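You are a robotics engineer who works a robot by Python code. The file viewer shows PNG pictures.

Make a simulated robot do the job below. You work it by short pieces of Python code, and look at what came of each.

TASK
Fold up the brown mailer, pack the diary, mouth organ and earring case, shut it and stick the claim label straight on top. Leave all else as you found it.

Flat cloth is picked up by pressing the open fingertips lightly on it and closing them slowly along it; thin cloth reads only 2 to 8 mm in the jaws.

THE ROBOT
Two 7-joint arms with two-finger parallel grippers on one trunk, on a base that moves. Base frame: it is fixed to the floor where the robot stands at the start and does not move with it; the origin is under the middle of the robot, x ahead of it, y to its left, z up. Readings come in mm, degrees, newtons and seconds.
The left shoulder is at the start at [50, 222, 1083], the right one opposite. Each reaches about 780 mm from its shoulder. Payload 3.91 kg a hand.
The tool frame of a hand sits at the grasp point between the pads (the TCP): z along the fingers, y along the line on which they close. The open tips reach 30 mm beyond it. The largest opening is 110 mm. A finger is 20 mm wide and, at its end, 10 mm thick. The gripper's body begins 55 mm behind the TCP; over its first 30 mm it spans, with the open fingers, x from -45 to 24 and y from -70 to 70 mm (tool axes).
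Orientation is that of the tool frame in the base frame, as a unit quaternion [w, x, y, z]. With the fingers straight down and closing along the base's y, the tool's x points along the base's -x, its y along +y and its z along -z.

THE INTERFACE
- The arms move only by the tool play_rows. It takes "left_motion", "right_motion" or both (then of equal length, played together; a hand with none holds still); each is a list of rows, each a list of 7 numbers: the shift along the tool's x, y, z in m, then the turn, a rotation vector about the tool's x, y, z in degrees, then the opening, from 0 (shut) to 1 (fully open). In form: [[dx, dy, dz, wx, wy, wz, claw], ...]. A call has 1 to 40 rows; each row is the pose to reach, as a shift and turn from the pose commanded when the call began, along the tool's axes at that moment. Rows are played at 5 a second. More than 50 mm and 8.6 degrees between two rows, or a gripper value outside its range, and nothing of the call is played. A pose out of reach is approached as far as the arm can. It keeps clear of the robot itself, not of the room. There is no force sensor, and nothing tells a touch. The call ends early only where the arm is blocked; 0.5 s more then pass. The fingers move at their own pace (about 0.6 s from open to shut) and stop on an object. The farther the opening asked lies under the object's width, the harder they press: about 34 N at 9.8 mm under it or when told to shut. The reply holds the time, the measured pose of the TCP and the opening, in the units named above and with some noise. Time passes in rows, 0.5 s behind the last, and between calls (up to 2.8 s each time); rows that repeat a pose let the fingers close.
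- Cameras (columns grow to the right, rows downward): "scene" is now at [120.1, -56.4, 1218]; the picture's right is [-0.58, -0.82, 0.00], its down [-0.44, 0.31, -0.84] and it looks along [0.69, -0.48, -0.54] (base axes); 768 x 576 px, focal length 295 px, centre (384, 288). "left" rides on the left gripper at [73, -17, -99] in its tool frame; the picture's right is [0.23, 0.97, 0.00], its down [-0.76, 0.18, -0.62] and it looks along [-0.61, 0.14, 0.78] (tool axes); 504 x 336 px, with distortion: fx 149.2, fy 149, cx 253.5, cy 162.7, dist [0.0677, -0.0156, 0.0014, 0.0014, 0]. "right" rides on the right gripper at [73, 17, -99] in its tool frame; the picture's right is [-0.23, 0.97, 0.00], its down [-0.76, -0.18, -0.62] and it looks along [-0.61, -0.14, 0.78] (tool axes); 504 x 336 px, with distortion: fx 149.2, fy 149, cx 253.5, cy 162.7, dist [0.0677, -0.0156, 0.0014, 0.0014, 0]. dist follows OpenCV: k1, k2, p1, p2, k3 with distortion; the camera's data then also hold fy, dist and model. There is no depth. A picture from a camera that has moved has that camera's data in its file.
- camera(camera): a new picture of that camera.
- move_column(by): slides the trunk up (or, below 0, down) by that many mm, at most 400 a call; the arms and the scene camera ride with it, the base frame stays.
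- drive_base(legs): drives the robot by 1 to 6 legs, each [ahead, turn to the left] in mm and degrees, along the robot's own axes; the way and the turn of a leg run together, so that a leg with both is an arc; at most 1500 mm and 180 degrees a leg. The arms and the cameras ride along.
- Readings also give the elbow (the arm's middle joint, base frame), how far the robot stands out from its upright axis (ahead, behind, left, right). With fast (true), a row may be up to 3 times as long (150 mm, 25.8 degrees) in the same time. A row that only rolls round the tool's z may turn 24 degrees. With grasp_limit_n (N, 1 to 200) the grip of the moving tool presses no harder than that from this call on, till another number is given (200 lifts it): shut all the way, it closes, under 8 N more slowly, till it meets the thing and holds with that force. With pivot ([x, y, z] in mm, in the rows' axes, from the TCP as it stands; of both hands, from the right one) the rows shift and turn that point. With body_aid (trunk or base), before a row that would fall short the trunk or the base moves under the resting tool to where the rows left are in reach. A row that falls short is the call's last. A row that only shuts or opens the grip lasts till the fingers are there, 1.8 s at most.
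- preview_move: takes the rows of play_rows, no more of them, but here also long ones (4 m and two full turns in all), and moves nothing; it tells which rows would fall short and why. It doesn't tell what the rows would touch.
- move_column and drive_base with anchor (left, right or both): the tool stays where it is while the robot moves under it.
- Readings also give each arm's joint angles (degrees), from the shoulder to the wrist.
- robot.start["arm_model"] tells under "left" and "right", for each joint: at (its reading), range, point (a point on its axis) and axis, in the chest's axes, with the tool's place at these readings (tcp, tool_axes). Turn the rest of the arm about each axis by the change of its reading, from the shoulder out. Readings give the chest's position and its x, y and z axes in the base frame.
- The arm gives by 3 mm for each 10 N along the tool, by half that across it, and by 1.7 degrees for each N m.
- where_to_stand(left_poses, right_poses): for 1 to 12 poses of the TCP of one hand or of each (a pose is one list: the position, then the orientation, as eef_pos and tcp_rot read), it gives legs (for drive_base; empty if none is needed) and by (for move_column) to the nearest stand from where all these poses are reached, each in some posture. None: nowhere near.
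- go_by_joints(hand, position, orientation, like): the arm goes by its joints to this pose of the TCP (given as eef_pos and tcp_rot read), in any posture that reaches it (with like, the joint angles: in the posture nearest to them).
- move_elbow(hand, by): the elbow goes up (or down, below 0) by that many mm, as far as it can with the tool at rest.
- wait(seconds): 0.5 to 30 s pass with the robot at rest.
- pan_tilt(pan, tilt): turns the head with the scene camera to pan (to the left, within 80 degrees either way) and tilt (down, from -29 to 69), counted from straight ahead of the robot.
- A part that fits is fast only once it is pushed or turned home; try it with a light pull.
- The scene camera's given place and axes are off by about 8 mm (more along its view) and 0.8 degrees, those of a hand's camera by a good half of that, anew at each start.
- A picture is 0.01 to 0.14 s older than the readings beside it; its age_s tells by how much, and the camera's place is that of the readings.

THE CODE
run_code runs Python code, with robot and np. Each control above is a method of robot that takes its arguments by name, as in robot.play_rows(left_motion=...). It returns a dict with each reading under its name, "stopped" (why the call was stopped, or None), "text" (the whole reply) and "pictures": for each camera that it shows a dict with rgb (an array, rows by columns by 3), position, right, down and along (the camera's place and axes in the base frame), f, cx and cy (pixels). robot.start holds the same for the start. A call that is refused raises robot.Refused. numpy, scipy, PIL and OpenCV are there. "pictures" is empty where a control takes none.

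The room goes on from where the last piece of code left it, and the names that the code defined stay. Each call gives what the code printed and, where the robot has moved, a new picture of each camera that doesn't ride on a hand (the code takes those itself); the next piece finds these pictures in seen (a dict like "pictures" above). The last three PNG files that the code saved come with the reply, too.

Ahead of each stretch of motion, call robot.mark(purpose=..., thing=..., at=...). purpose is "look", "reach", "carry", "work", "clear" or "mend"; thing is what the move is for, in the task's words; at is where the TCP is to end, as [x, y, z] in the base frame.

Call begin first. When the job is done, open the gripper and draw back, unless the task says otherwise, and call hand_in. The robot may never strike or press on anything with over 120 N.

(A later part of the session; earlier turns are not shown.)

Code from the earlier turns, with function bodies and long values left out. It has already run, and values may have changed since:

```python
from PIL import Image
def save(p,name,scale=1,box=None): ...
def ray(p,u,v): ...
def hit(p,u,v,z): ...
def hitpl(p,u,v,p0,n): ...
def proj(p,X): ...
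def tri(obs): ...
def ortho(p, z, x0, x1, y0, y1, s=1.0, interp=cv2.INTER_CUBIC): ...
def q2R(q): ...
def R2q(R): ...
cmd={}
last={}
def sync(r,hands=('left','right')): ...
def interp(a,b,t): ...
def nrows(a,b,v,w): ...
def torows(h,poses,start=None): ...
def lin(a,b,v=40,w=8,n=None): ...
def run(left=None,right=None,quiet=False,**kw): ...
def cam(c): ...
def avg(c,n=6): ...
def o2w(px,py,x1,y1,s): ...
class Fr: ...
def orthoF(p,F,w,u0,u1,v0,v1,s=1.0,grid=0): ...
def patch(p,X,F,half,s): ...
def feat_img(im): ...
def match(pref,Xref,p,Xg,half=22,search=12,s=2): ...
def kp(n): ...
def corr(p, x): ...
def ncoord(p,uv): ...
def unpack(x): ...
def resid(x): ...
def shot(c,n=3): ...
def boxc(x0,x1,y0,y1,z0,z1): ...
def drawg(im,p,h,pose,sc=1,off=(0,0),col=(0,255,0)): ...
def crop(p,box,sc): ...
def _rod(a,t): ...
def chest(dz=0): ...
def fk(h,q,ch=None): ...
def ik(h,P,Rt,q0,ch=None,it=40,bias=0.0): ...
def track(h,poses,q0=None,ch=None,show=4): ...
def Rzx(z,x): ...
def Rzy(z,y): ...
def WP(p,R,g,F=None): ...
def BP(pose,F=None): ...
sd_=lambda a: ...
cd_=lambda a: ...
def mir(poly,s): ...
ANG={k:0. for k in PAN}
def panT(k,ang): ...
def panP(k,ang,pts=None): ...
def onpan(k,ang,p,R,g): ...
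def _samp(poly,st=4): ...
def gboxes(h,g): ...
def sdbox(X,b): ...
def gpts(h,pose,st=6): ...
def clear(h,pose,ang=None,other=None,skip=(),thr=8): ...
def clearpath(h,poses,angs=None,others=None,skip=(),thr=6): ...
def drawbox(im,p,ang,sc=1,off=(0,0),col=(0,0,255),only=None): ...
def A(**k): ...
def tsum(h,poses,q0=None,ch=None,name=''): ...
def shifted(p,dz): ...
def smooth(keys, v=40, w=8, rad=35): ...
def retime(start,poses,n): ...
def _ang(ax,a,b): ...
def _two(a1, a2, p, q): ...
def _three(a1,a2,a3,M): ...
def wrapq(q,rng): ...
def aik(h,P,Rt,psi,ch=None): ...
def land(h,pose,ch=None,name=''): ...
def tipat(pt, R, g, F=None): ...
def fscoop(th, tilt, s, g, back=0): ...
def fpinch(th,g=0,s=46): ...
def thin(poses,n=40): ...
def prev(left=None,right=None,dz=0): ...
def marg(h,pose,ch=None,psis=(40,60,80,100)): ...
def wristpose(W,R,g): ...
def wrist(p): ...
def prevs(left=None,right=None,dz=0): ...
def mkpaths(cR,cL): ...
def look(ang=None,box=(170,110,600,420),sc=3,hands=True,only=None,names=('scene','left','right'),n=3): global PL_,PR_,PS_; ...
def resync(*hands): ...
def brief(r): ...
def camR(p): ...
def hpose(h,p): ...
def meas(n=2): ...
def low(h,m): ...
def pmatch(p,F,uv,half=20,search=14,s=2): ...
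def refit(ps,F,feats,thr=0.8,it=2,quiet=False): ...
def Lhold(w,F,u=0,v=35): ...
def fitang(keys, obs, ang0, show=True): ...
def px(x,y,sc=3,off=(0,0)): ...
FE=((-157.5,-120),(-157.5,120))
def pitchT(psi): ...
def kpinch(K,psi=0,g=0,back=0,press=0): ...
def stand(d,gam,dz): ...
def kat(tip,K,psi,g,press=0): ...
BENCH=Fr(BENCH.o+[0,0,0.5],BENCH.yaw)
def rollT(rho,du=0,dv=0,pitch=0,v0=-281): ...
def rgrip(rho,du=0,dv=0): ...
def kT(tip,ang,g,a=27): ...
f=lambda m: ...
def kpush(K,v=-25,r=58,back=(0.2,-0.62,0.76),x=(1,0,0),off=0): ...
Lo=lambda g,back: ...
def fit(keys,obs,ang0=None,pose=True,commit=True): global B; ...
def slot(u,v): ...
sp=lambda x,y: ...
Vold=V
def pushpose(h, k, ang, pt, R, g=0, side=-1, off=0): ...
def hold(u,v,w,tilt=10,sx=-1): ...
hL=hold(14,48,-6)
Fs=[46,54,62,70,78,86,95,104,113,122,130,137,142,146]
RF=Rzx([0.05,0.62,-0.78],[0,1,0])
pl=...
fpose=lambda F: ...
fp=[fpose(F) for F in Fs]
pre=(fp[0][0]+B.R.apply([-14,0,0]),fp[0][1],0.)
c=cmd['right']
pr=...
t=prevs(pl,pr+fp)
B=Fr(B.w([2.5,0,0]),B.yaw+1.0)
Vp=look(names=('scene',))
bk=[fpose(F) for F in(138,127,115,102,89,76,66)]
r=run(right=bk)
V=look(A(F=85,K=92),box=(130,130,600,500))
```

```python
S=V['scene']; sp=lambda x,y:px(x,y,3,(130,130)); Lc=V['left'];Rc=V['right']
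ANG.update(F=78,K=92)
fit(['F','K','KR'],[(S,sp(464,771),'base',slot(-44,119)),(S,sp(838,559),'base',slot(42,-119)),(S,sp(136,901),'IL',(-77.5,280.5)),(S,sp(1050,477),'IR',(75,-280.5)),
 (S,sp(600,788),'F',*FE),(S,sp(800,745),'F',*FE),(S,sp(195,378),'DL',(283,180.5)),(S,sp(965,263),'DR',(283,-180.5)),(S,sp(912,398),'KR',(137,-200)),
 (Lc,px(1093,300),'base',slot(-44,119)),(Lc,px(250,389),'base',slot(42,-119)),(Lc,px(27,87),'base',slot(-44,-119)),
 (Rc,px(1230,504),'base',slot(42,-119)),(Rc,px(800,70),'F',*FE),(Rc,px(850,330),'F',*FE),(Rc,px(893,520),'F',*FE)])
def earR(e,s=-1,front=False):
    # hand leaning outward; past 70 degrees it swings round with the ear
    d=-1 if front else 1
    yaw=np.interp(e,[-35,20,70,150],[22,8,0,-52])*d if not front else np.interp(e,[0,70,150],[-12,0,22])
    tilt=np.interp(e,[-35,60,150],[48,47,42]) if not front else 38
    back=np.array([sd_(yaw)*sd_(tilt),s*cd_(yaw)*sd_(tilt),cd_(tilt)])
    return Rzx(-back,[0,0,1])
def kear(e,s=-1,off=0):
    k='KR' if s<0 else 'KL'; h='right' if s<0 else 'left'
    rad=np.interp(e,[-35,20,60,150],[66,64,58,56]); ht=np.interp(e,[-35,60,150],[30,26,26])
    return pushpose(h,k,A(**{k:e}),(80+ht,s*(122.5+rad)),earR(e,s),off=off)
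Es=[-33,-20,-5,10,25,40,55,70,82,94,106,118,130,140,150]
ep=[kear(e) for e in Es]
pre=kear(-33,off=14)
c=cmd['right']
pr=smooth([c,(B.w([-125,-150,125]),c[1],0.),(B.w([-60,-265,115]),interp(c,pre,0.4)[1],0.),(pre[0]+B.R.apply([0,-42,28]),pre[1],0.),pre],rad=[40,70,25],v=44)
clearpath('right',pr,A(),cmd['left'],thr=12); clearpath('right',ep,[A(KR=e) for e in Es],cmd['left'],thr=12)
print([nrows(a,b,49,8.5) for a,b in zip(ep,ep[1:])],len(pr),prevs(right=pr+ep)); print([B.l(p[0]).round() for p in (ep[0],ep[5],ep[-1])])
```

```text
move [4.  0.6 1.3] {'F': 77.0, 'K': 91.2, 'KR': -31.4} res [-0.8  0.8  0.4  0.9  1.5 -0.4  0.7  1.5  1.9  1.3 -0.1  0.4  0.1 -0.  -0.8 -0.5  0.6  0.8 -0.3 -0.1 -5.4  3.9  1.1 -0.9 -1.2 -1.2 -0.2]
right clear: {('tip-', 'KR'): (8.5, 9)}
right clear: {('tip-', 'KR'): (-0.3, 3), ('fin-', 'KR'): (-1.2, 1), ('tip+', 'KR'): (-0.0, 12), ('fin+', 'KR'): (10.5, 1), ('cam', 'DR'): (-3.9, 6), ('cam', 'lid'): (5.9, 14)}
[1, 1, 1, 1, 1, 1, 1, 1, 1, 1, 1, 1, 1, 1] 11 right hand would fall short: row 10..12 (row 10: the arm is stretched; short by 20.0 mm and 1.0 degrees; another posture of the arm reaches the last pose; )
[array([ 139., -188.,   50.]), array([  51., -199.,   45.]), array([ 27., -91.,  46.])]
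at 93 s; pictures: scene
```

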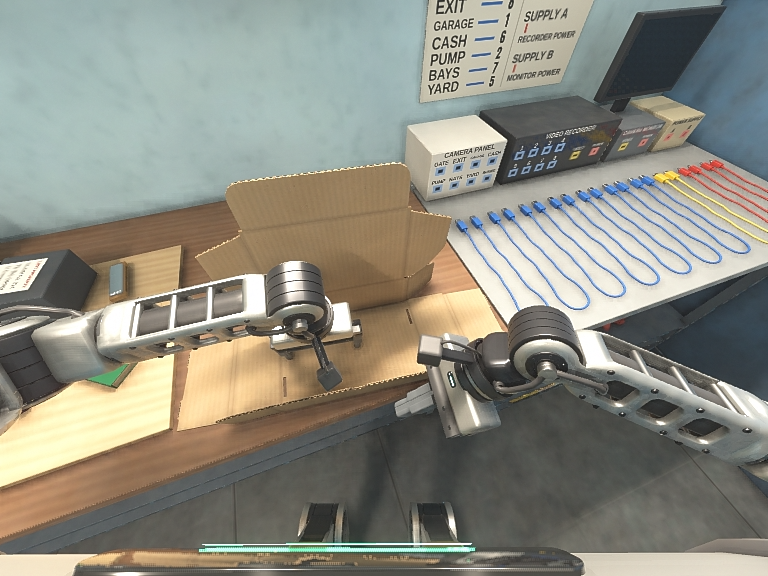

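```python
def earR(e,s=-1,front=False):
    yaw=np.interp(e,[-35,20,60,150],[-4,-4,-10,-52]) if not front else np.interp(e,[0,70,150],[-10,0,18])
    tilt=np.interp(e,[-35,50,150],[52,51,42]) if not front else 38
    back=np.array([sd_(yaw)*sd_(tilt),s*cd_(yaw)*sd_(tilt),cd_(tilt)])
    return Rzx(-back,[0,0,1])
def kear(e,s=-1,off=0):
    k='KR' if s<0 else 'KL'; h='right' if s<0 else 'left'
    rad=np.interp(e,[-35,20,60,150],[60,60,58,56]); ht=np.interp(e,[-35,60,150],[26,26,26])
    return pushpose(h,k,A(**{k:e}),(80+ht,s*(122.5+rad)),earR(e,s),off=off)
Es=[-31,-18,-4,10,25,40,55,70,82,94,106,118,130,140]
ep=[kear(e) for e in Es]
pre=kear(-31,off=10)
c=cmd['right']
pr=smooth([c,(B.w([-125,-150,125]),c[1],0.),(B.w([-60,-265,110]),interp(c,pre,0.5)[1],0.),(pre[0]+B.R.apply([-6,-46,22]),pre[1],0.),pre],rad=[40,70,20],v=44)
clearpath('right',pr,A(),cmd['left'],thr=12); clearpath('right',ep,[A(KR=e) for e in Es],cmd['left'],thr=12)
print([nrows(a,b,49,8.5) for a,b in zip(ep,ep[1:])],len(pr),prevs(right=pr+ep)); print([B.l(p[0]).round() for p in (pre,ep[0],ep[5],ep[-1])])
```

```text
right clear: {('tip-', 'KR'): (8.8, 9), ('fin-', 'KR'): (7.6, 10)}
right clear: {('tip-', 'KR'): (0.3, 12), ('fin-', 'KR'): (-0.2, 0), ('tip+', 'KR'): (0.0, 13), ('cam', 'DR'): (10.8, 7), ('cam', 'lid'): (11.4, 13)}
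[1, 1, 1, 1, 1, 1, 1, 1, 1, 1, 1, 1, 1] 11 every row is in reach
[array([ 144., -176.,   45.]), array([ 136., -181.,   44.]), array([  48., -199.,   43.]), array([ 22., -99.,  46.])]
at 93 s; pictures: scene
```

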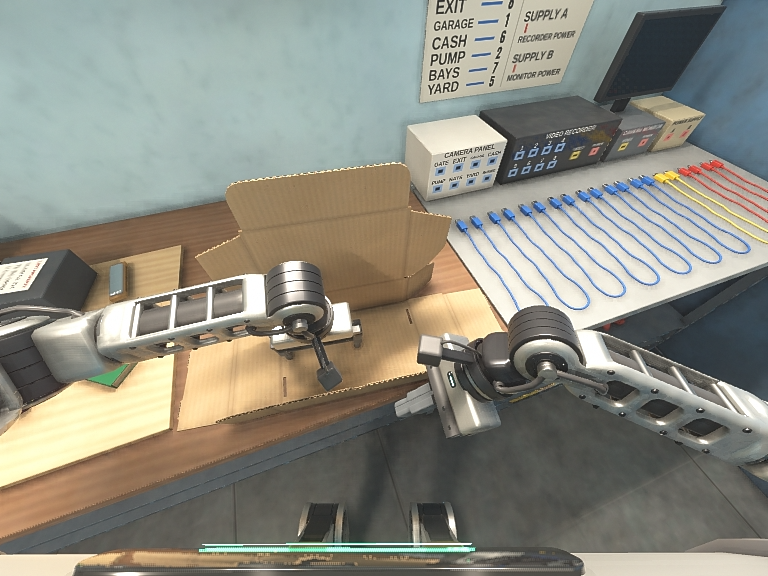

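```python
robot.mark(purpose='work',thing='brown mailer: back right ear',at=ep[-1][0].tolist())
r=run(right=pr+ep)
V=look(A(KR=140),box=(130,130,600,500))
```

```text
left B [ 6.3 50.5 32. ] err [2.1 3.3 6.7] rot [-0.  -0.7  0.5] open 110.0 q [46, 32, -76, 116, -138, 95, -92]
right B [  20.2 -100.4   45.4] err [-1.6 -1.6 -0.3] rot [-0.1  0.2 -0.2] open 0.0 q [22, 36, -50, 116, -140, 57, 1]
t 99.1 stopped None chest [106.5, -429.7, 1204.4]
at 99 s; pictures: scene, s.png, h.png
```

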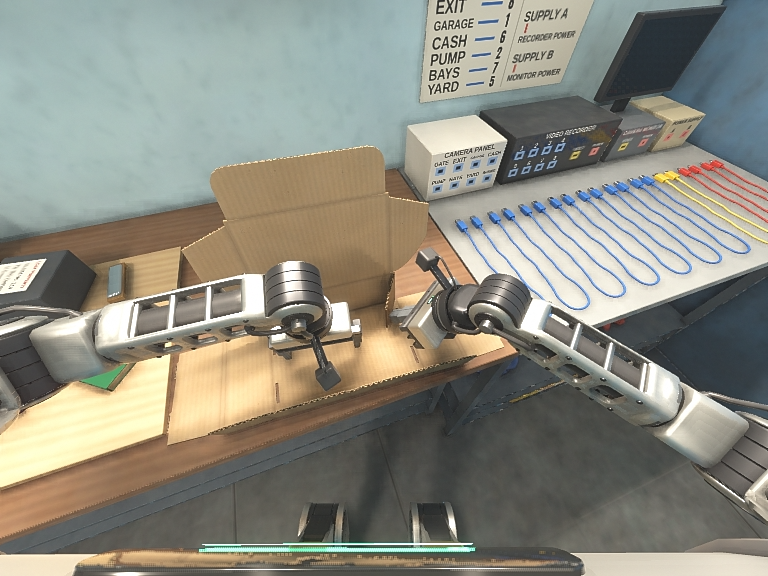

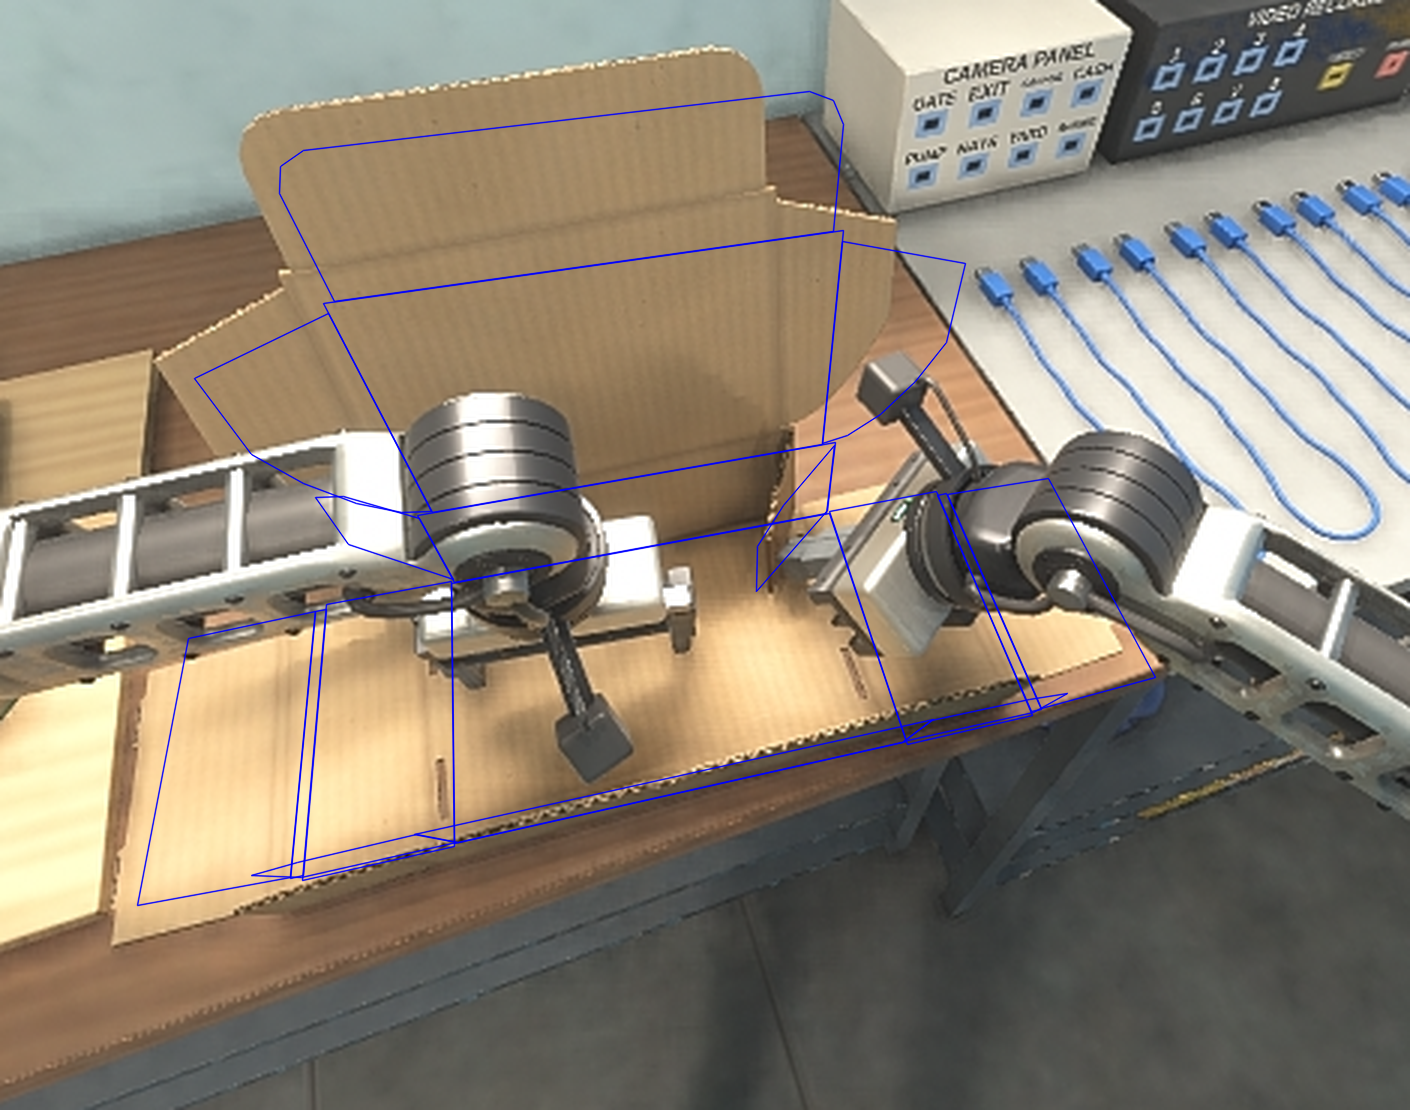

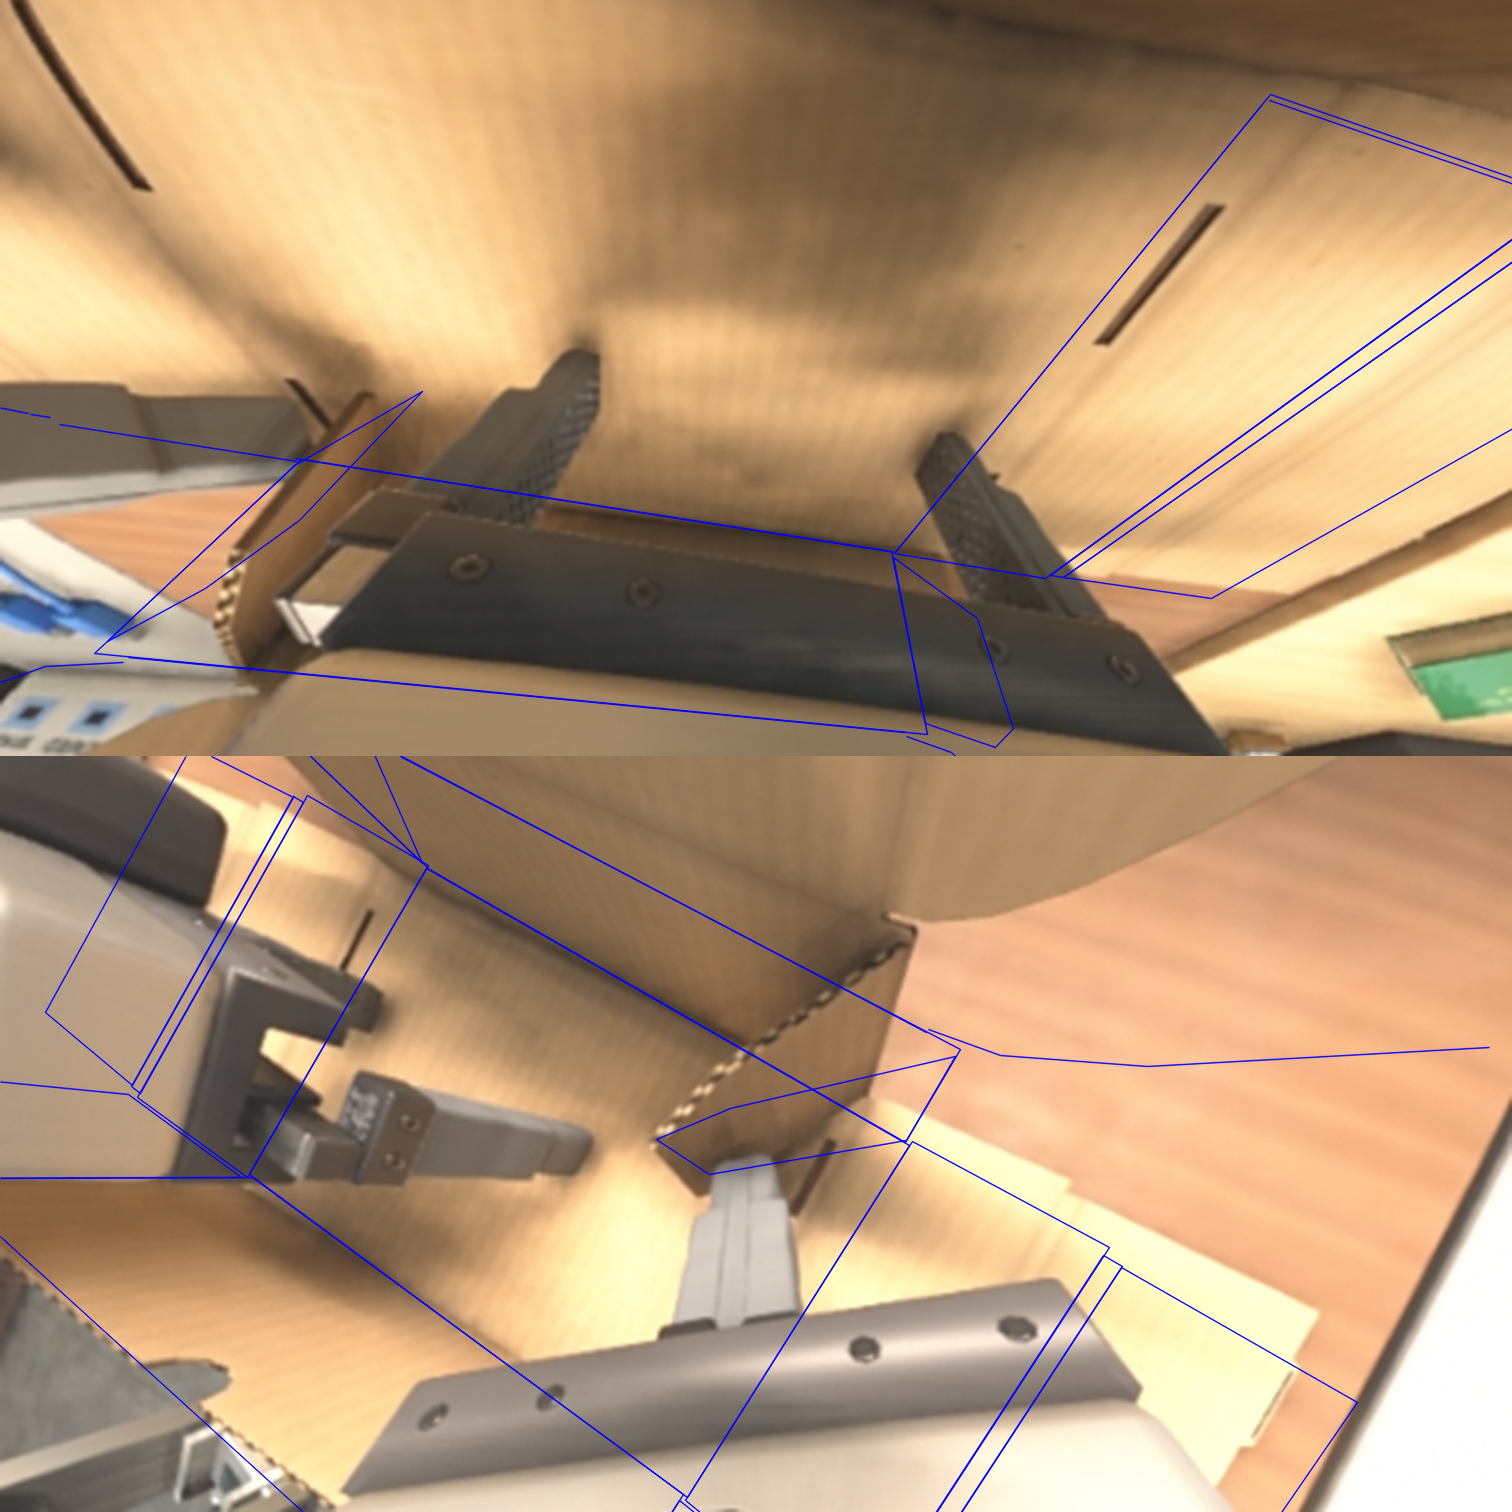

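```python
S=V['scene']; Lc=V['left'];Rc=V['right']
ANG.update(KR=115,K=86)
fit(['F','K','KR'],[(S,sp(442,790),'base',slot(-44,119)),(S,sp(854,673),'base',slot(-44,-119)),(S,sp(112,944),'IL',(-77.5,280.5)),(S,sp(1122,651),'IR',(-77.5,-280.5)),
 (S,sp(600,800),'F',*FE),(S,sp(850,728),'F',*FE),(S,sp(156,359),'DL',(283,180.5)),(S,sp(894,219),'DR',(283,-180.5)),
 (Lc,px(1160,275),'base',slot(-44,119)),(Lc,px(368,396),'KR',(83.5,-200)),(Lc,px(238,550),'KR',(137,-200)),
 (Rc,px(813,421),'base',slot(42,-119)),(Rc,px(357,184),'base',slot(42,119)),(Rc,px(1319,555),'IR',(75,-280.5)),(Rc,px(652,388),'KR',(137,-200)),(Rc,px(699,440),'KR',(83.5,-200))])
print('tray corner',BENCH.l(hit(S,*sp(104,908),829)),'was',BENCH.l(hit(Vold['scene'],*px(125,1102,3,(130,60)),829)))
print('far corner',BENCH.l(hit(S,*sp(152,350),829)),'was',BENCH.l(hit(Vold['scene'],*px(154,556,3,(130,60)),829)))
a=crop(Rc,(170,30,370,180),7); b=a.copy(); drawbox(b,Rc,A(),7,(170,30),only=['base','K','KR','SR']); Image.fromarray(b).save('h.png')
a=crop(Lc,(40,90,200,230),8); Image.fromarray(a).save('l.png')
```

```text
move [ 0.7 14.9  3.9] {'F': 75.2, 'K': 82.1, 'KR': 119.6} res [-1.5  0.4 -0.8  0.9  1.5  0.6  0.1 -0.6  0.2 -0.2 -1.   1.2 -0.1 -0.   0.1  1.2 -3.2 -0.6 -0.4 -0.1  0.7 -0.9  0.6  0.9  0.3 -0.6 -0.4 -0.2  0.7  0.2]
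tray corner [ 62.56 278.71   9.5 ] was [ 67.5 269.5   9.5]
far corner [479.24 283.46   9.5 ] was [483.84 282.13   9.5 ]
at 99 s; pictures: h.png, l.png
```

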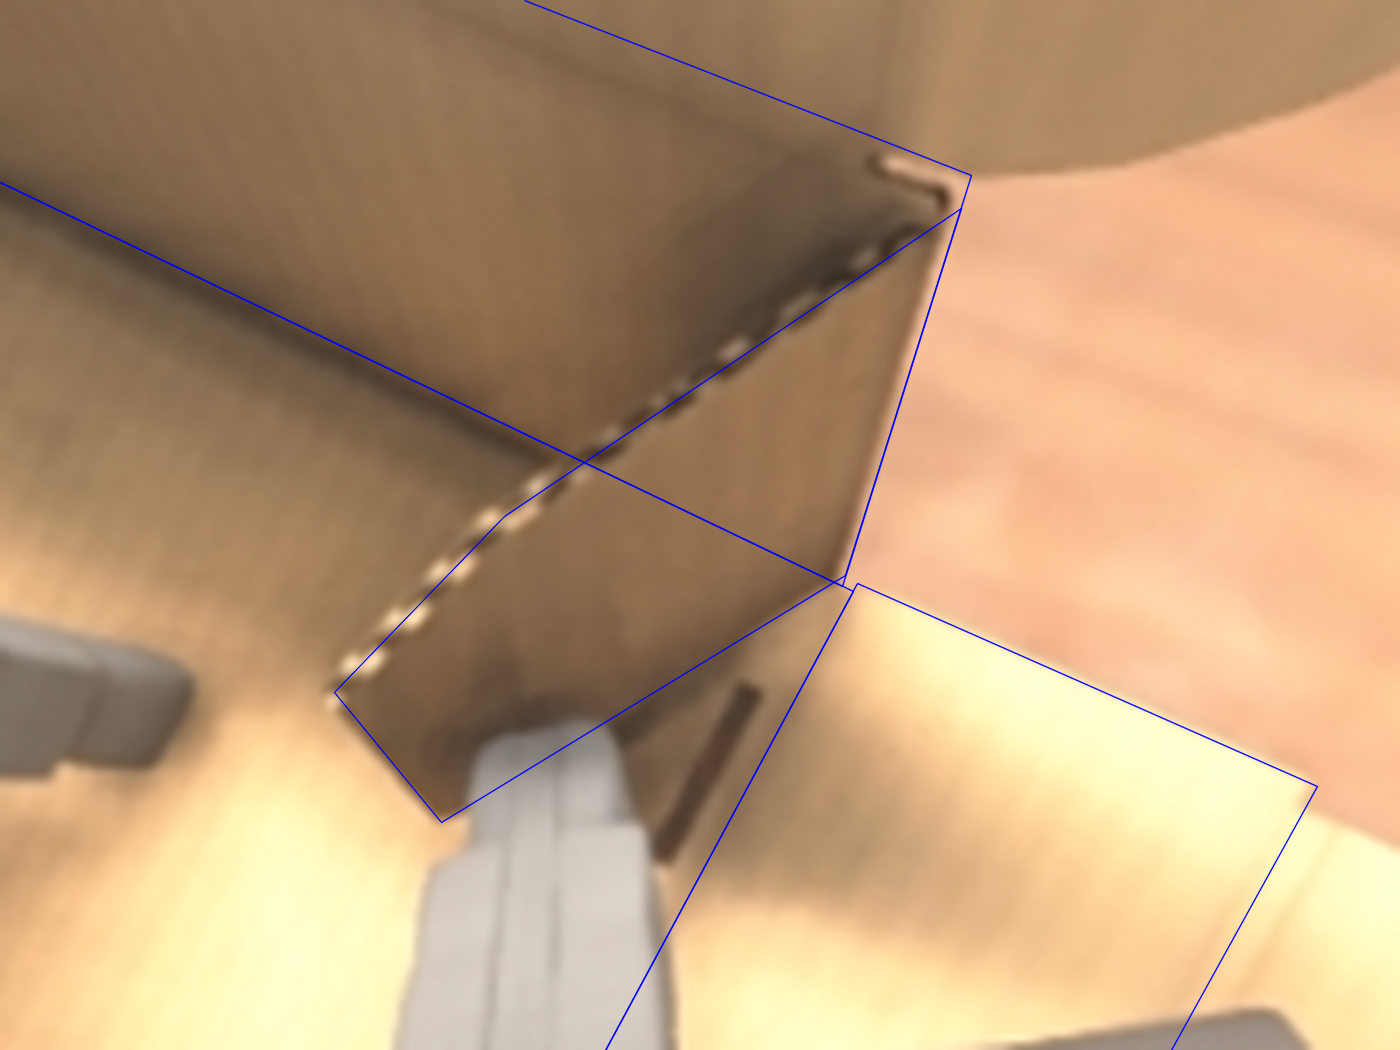

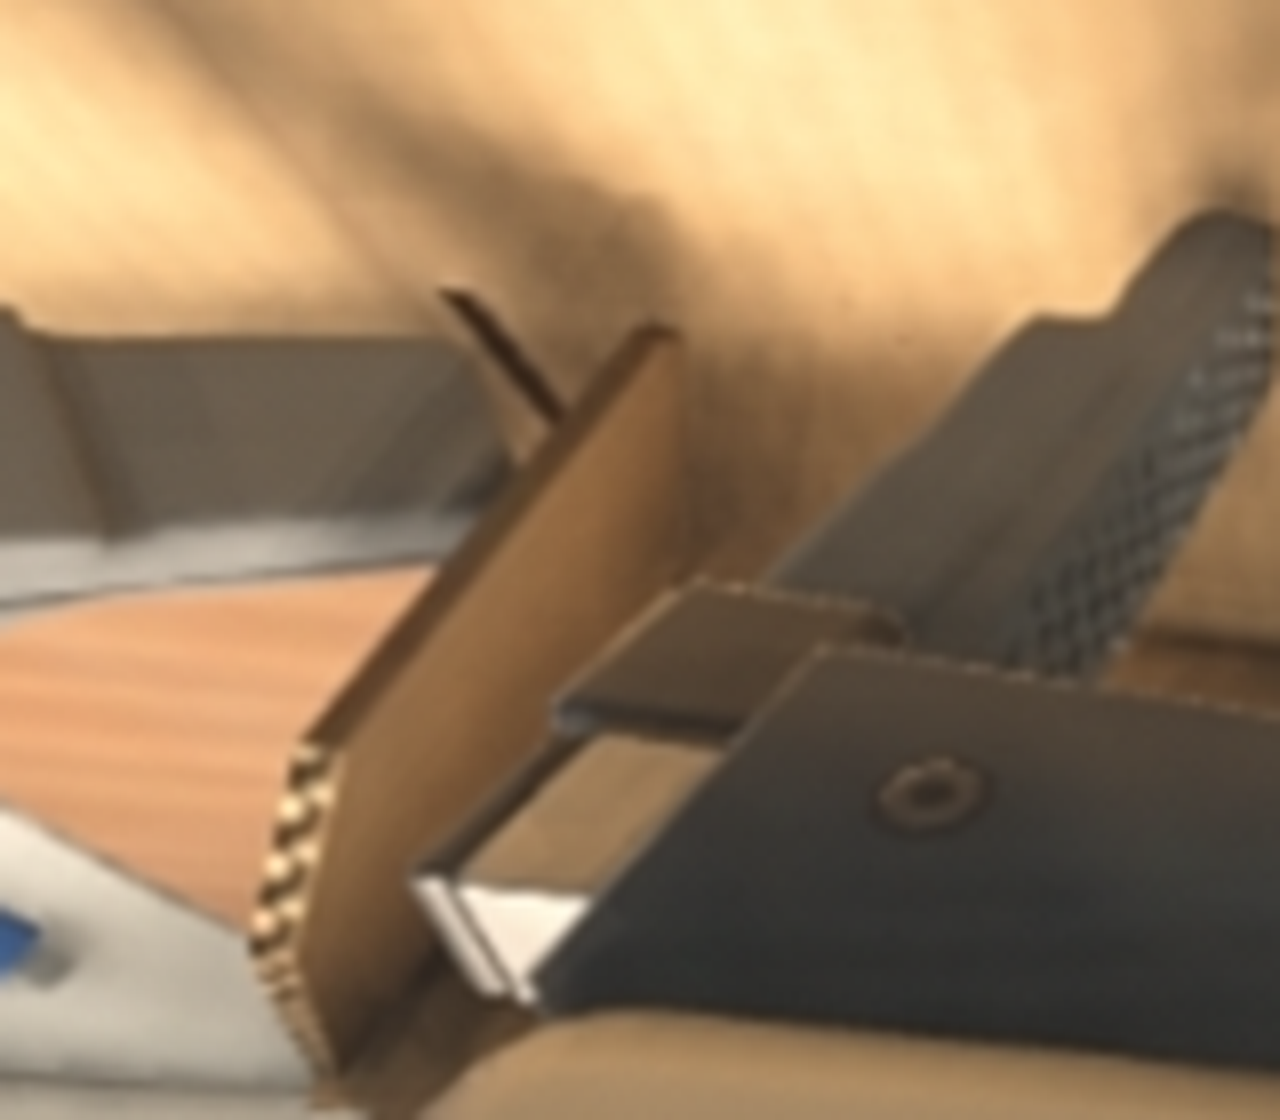

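```python
c=cmd['right']
bk=[kear(e) for e in(106,92,78,64)]
bk=[(p[0],interp(c,p,min(1,0.3*(i+1)))[1],0.) for i,p in enumerate(bk)]
bk=smooth([c]+bk,v=22,rad=5)
clearpath('right',bk,A(KR=120,K=88),cmd['left'],thr=10)
robot.mark(purpose='clear',thing='brown mailer: back right ear',at=bk[-1][0].tolist())
r=run(right=bk)
V=look(A(KR=90,K=88),box=(130,130,600,500))
```

```text
right clear: {}
left B [ 7.9 35.2 32. ] err [2.3 3.1 6.7] rot [-0.1 -0.7  0.5] open 110.0 q [46, 32, -76, 116, -138, 95, -92]
right B [  33.2 -181.    49.5] err [ 0.5  0.4 -0.7] rot [ 0.1  0.3 -0.1] open 0.0 q [37, 39, -50, 87, -82, 67, -72]
t 100.8 stopped None chest [106.5, -429.6, 1204.4]
at 101 s; pictures: scene, s.png, h.png
```

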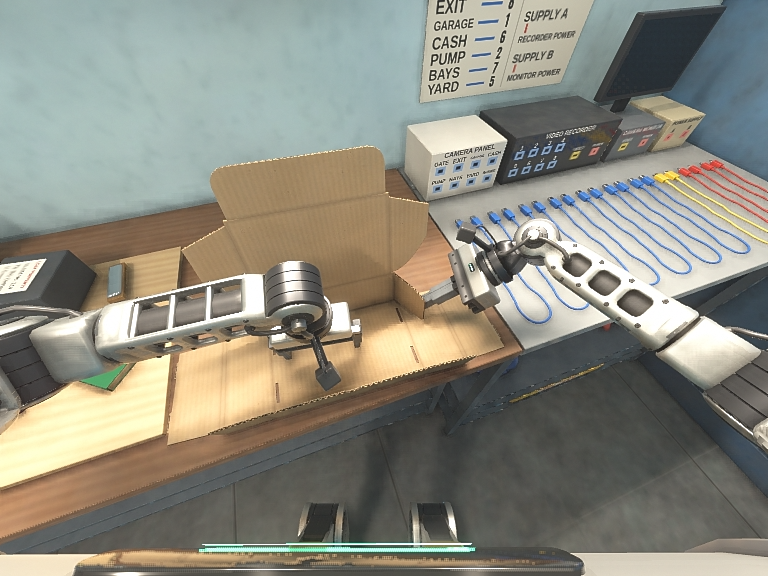

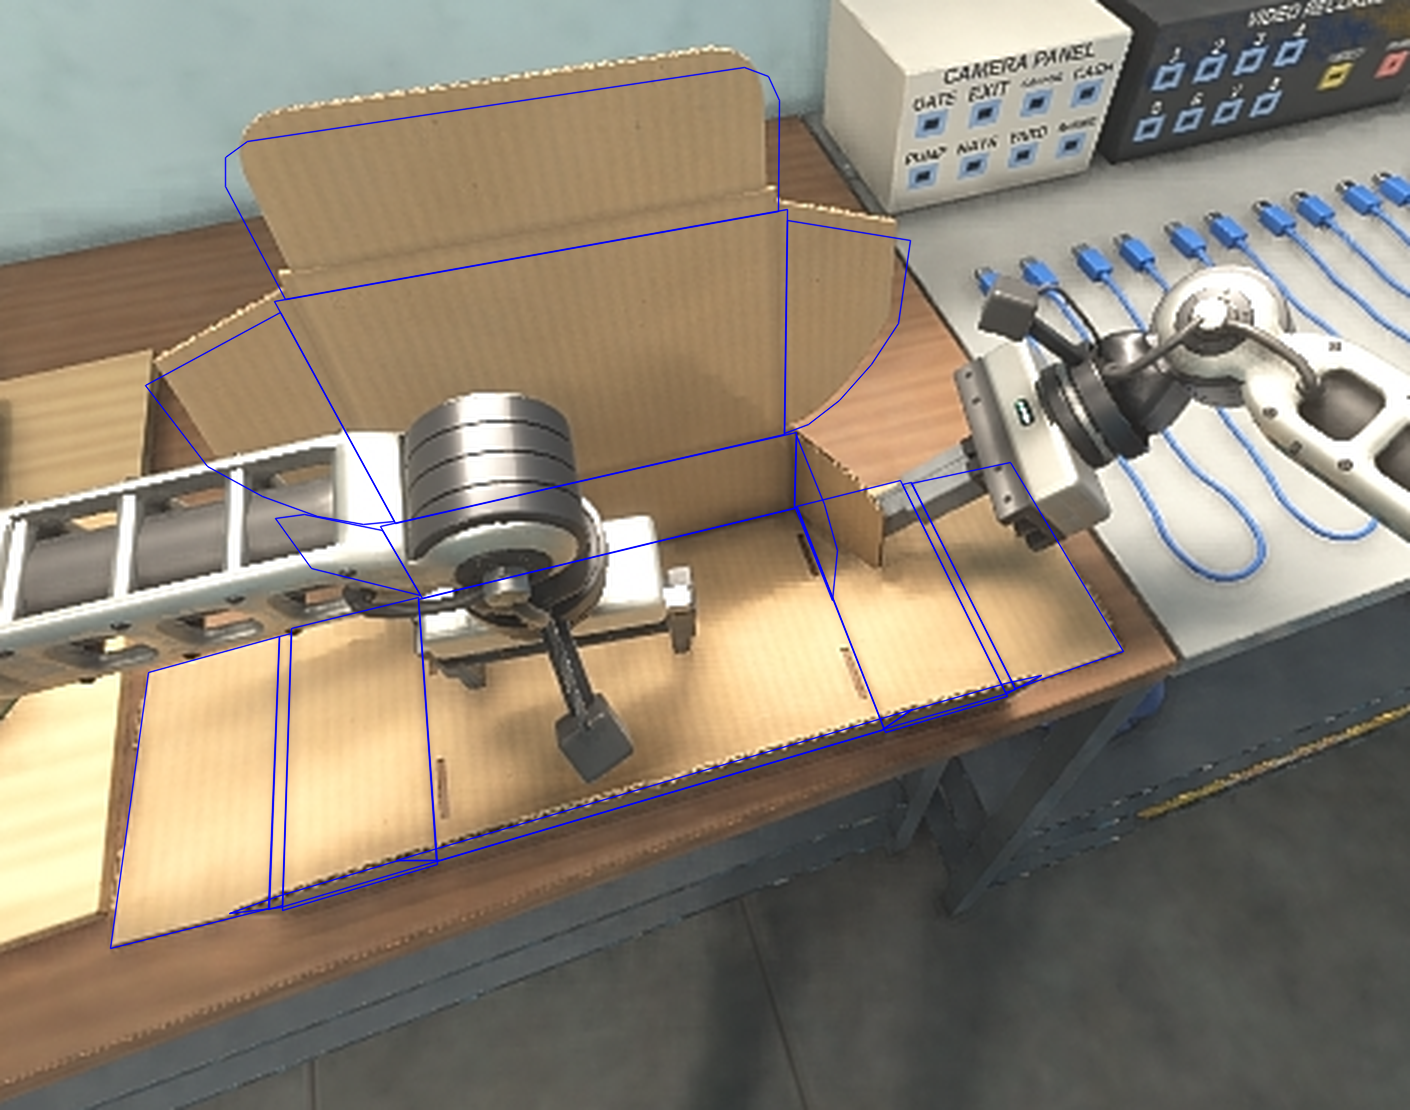

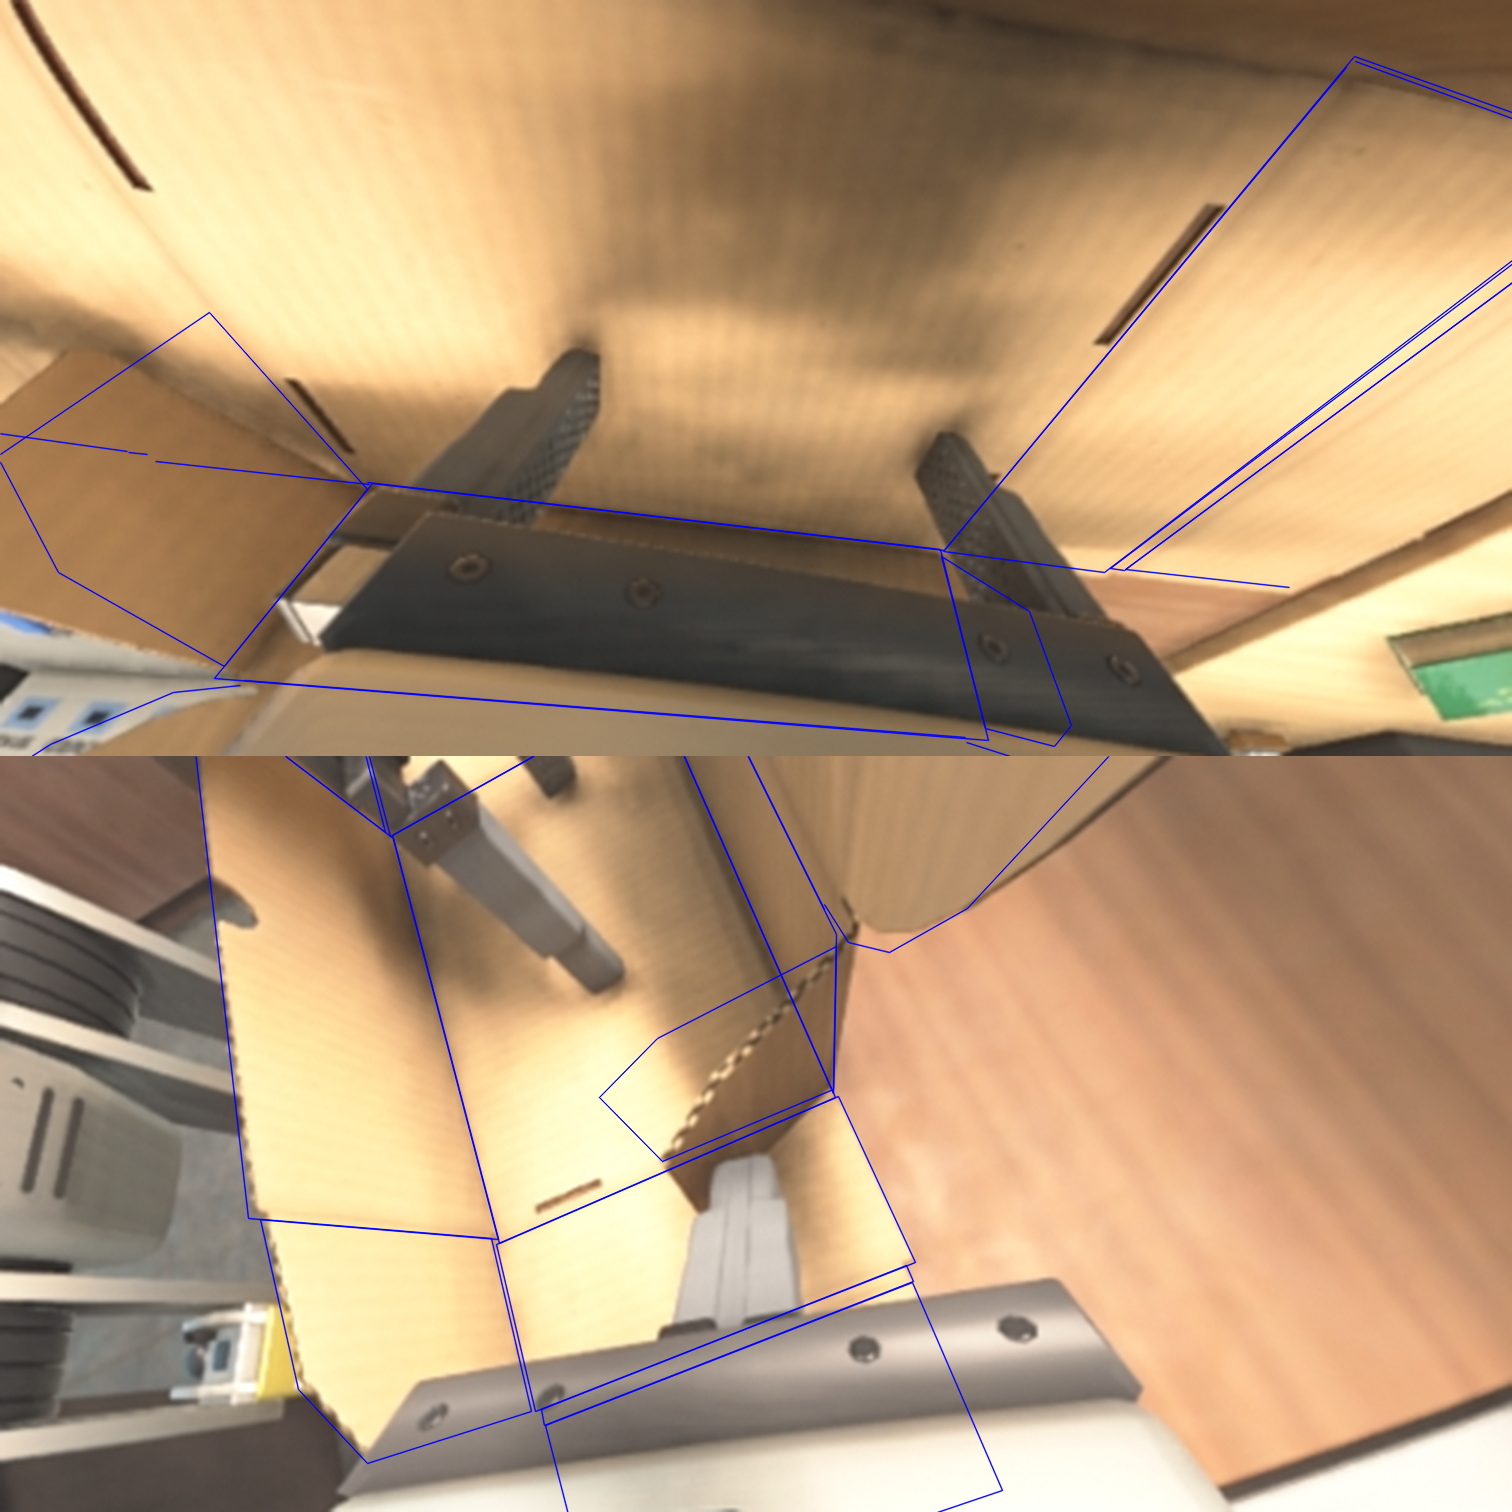

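```python
ANG.update(KR=62,K=82)
def fear(e,s=-1,off=0,F=None):
    k='FR' if s<0 else 'FL'; h='right' if s<0 else 'left'
    yaw=np.interp(e,[0,70,120],[-14,-6,4]); tilt=46
    R=Rzx(-np.array([sd_(yaw)*sd_(tilt),s*cd_(yaw)*sd_(tilt),cd_(tilt)]),[0,0,1])
    return pushpose(h,k,A(**{k:e,'F':F or ANG['F']}),(-82-28,s*(122.5+58)),R,off=off)
Es=[0,15,30,45,60,75,88,100,109,116]
ep=[fear(e) for e in Es]; pre=fear(0,off=12)
c=cmd['right']
pr=smooth([c,(B.w([15,-245,62]),c[1],0.),(pre[0]+B.R.apply([0,-52,12]),pre[1],0.),pre],rad=[35,25],v=42)
bk=[fear(e) for e in(100,82,64,50)]
clearpath('right',pr,A(KR=55),cmd['left'],thr=10); clearpath('right',ep,[A(FR=e) for e in Es],cmd['left'],thr=12)
t=prevs(right=pr+ep+bk); print(t,len(pr))
if t.startswith('every'):
    robot.mark(purpose='work',thing='brown mailer: front right ear',at=ep[-1][0].tolist())
    r=run(right=pr+ep+bk)
    V=look(A(FR=55),box=(130,130,600,500))
```

```text
right clear: {}
right clear: {('tip+', 'FR'): (-0.1, 2), ('fin+', 'FR'): (-0.2, 1), ('tip-', 'FR'): (-0.3, 9)}
every row is in reach 6
left B [ 7.8 35.1 32. ] err [2.2 3.  6.7] rot [-0.1 -0.7  0.5] open 110.0 q [46, 32, -76, 116, -138, 95, -92]
right B [ -59.4 -191.    57. ] err [-1.9  0.2  1.3] rot [-0.3  0.1 -0.1] open 0.0 q [26, 53, -47, 107, -84, 65, -68]
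t 105.2 stopped None chest [106.4, -429.6, 1204.4]
at 105 s; pictures: scene, s.png, h.png
```

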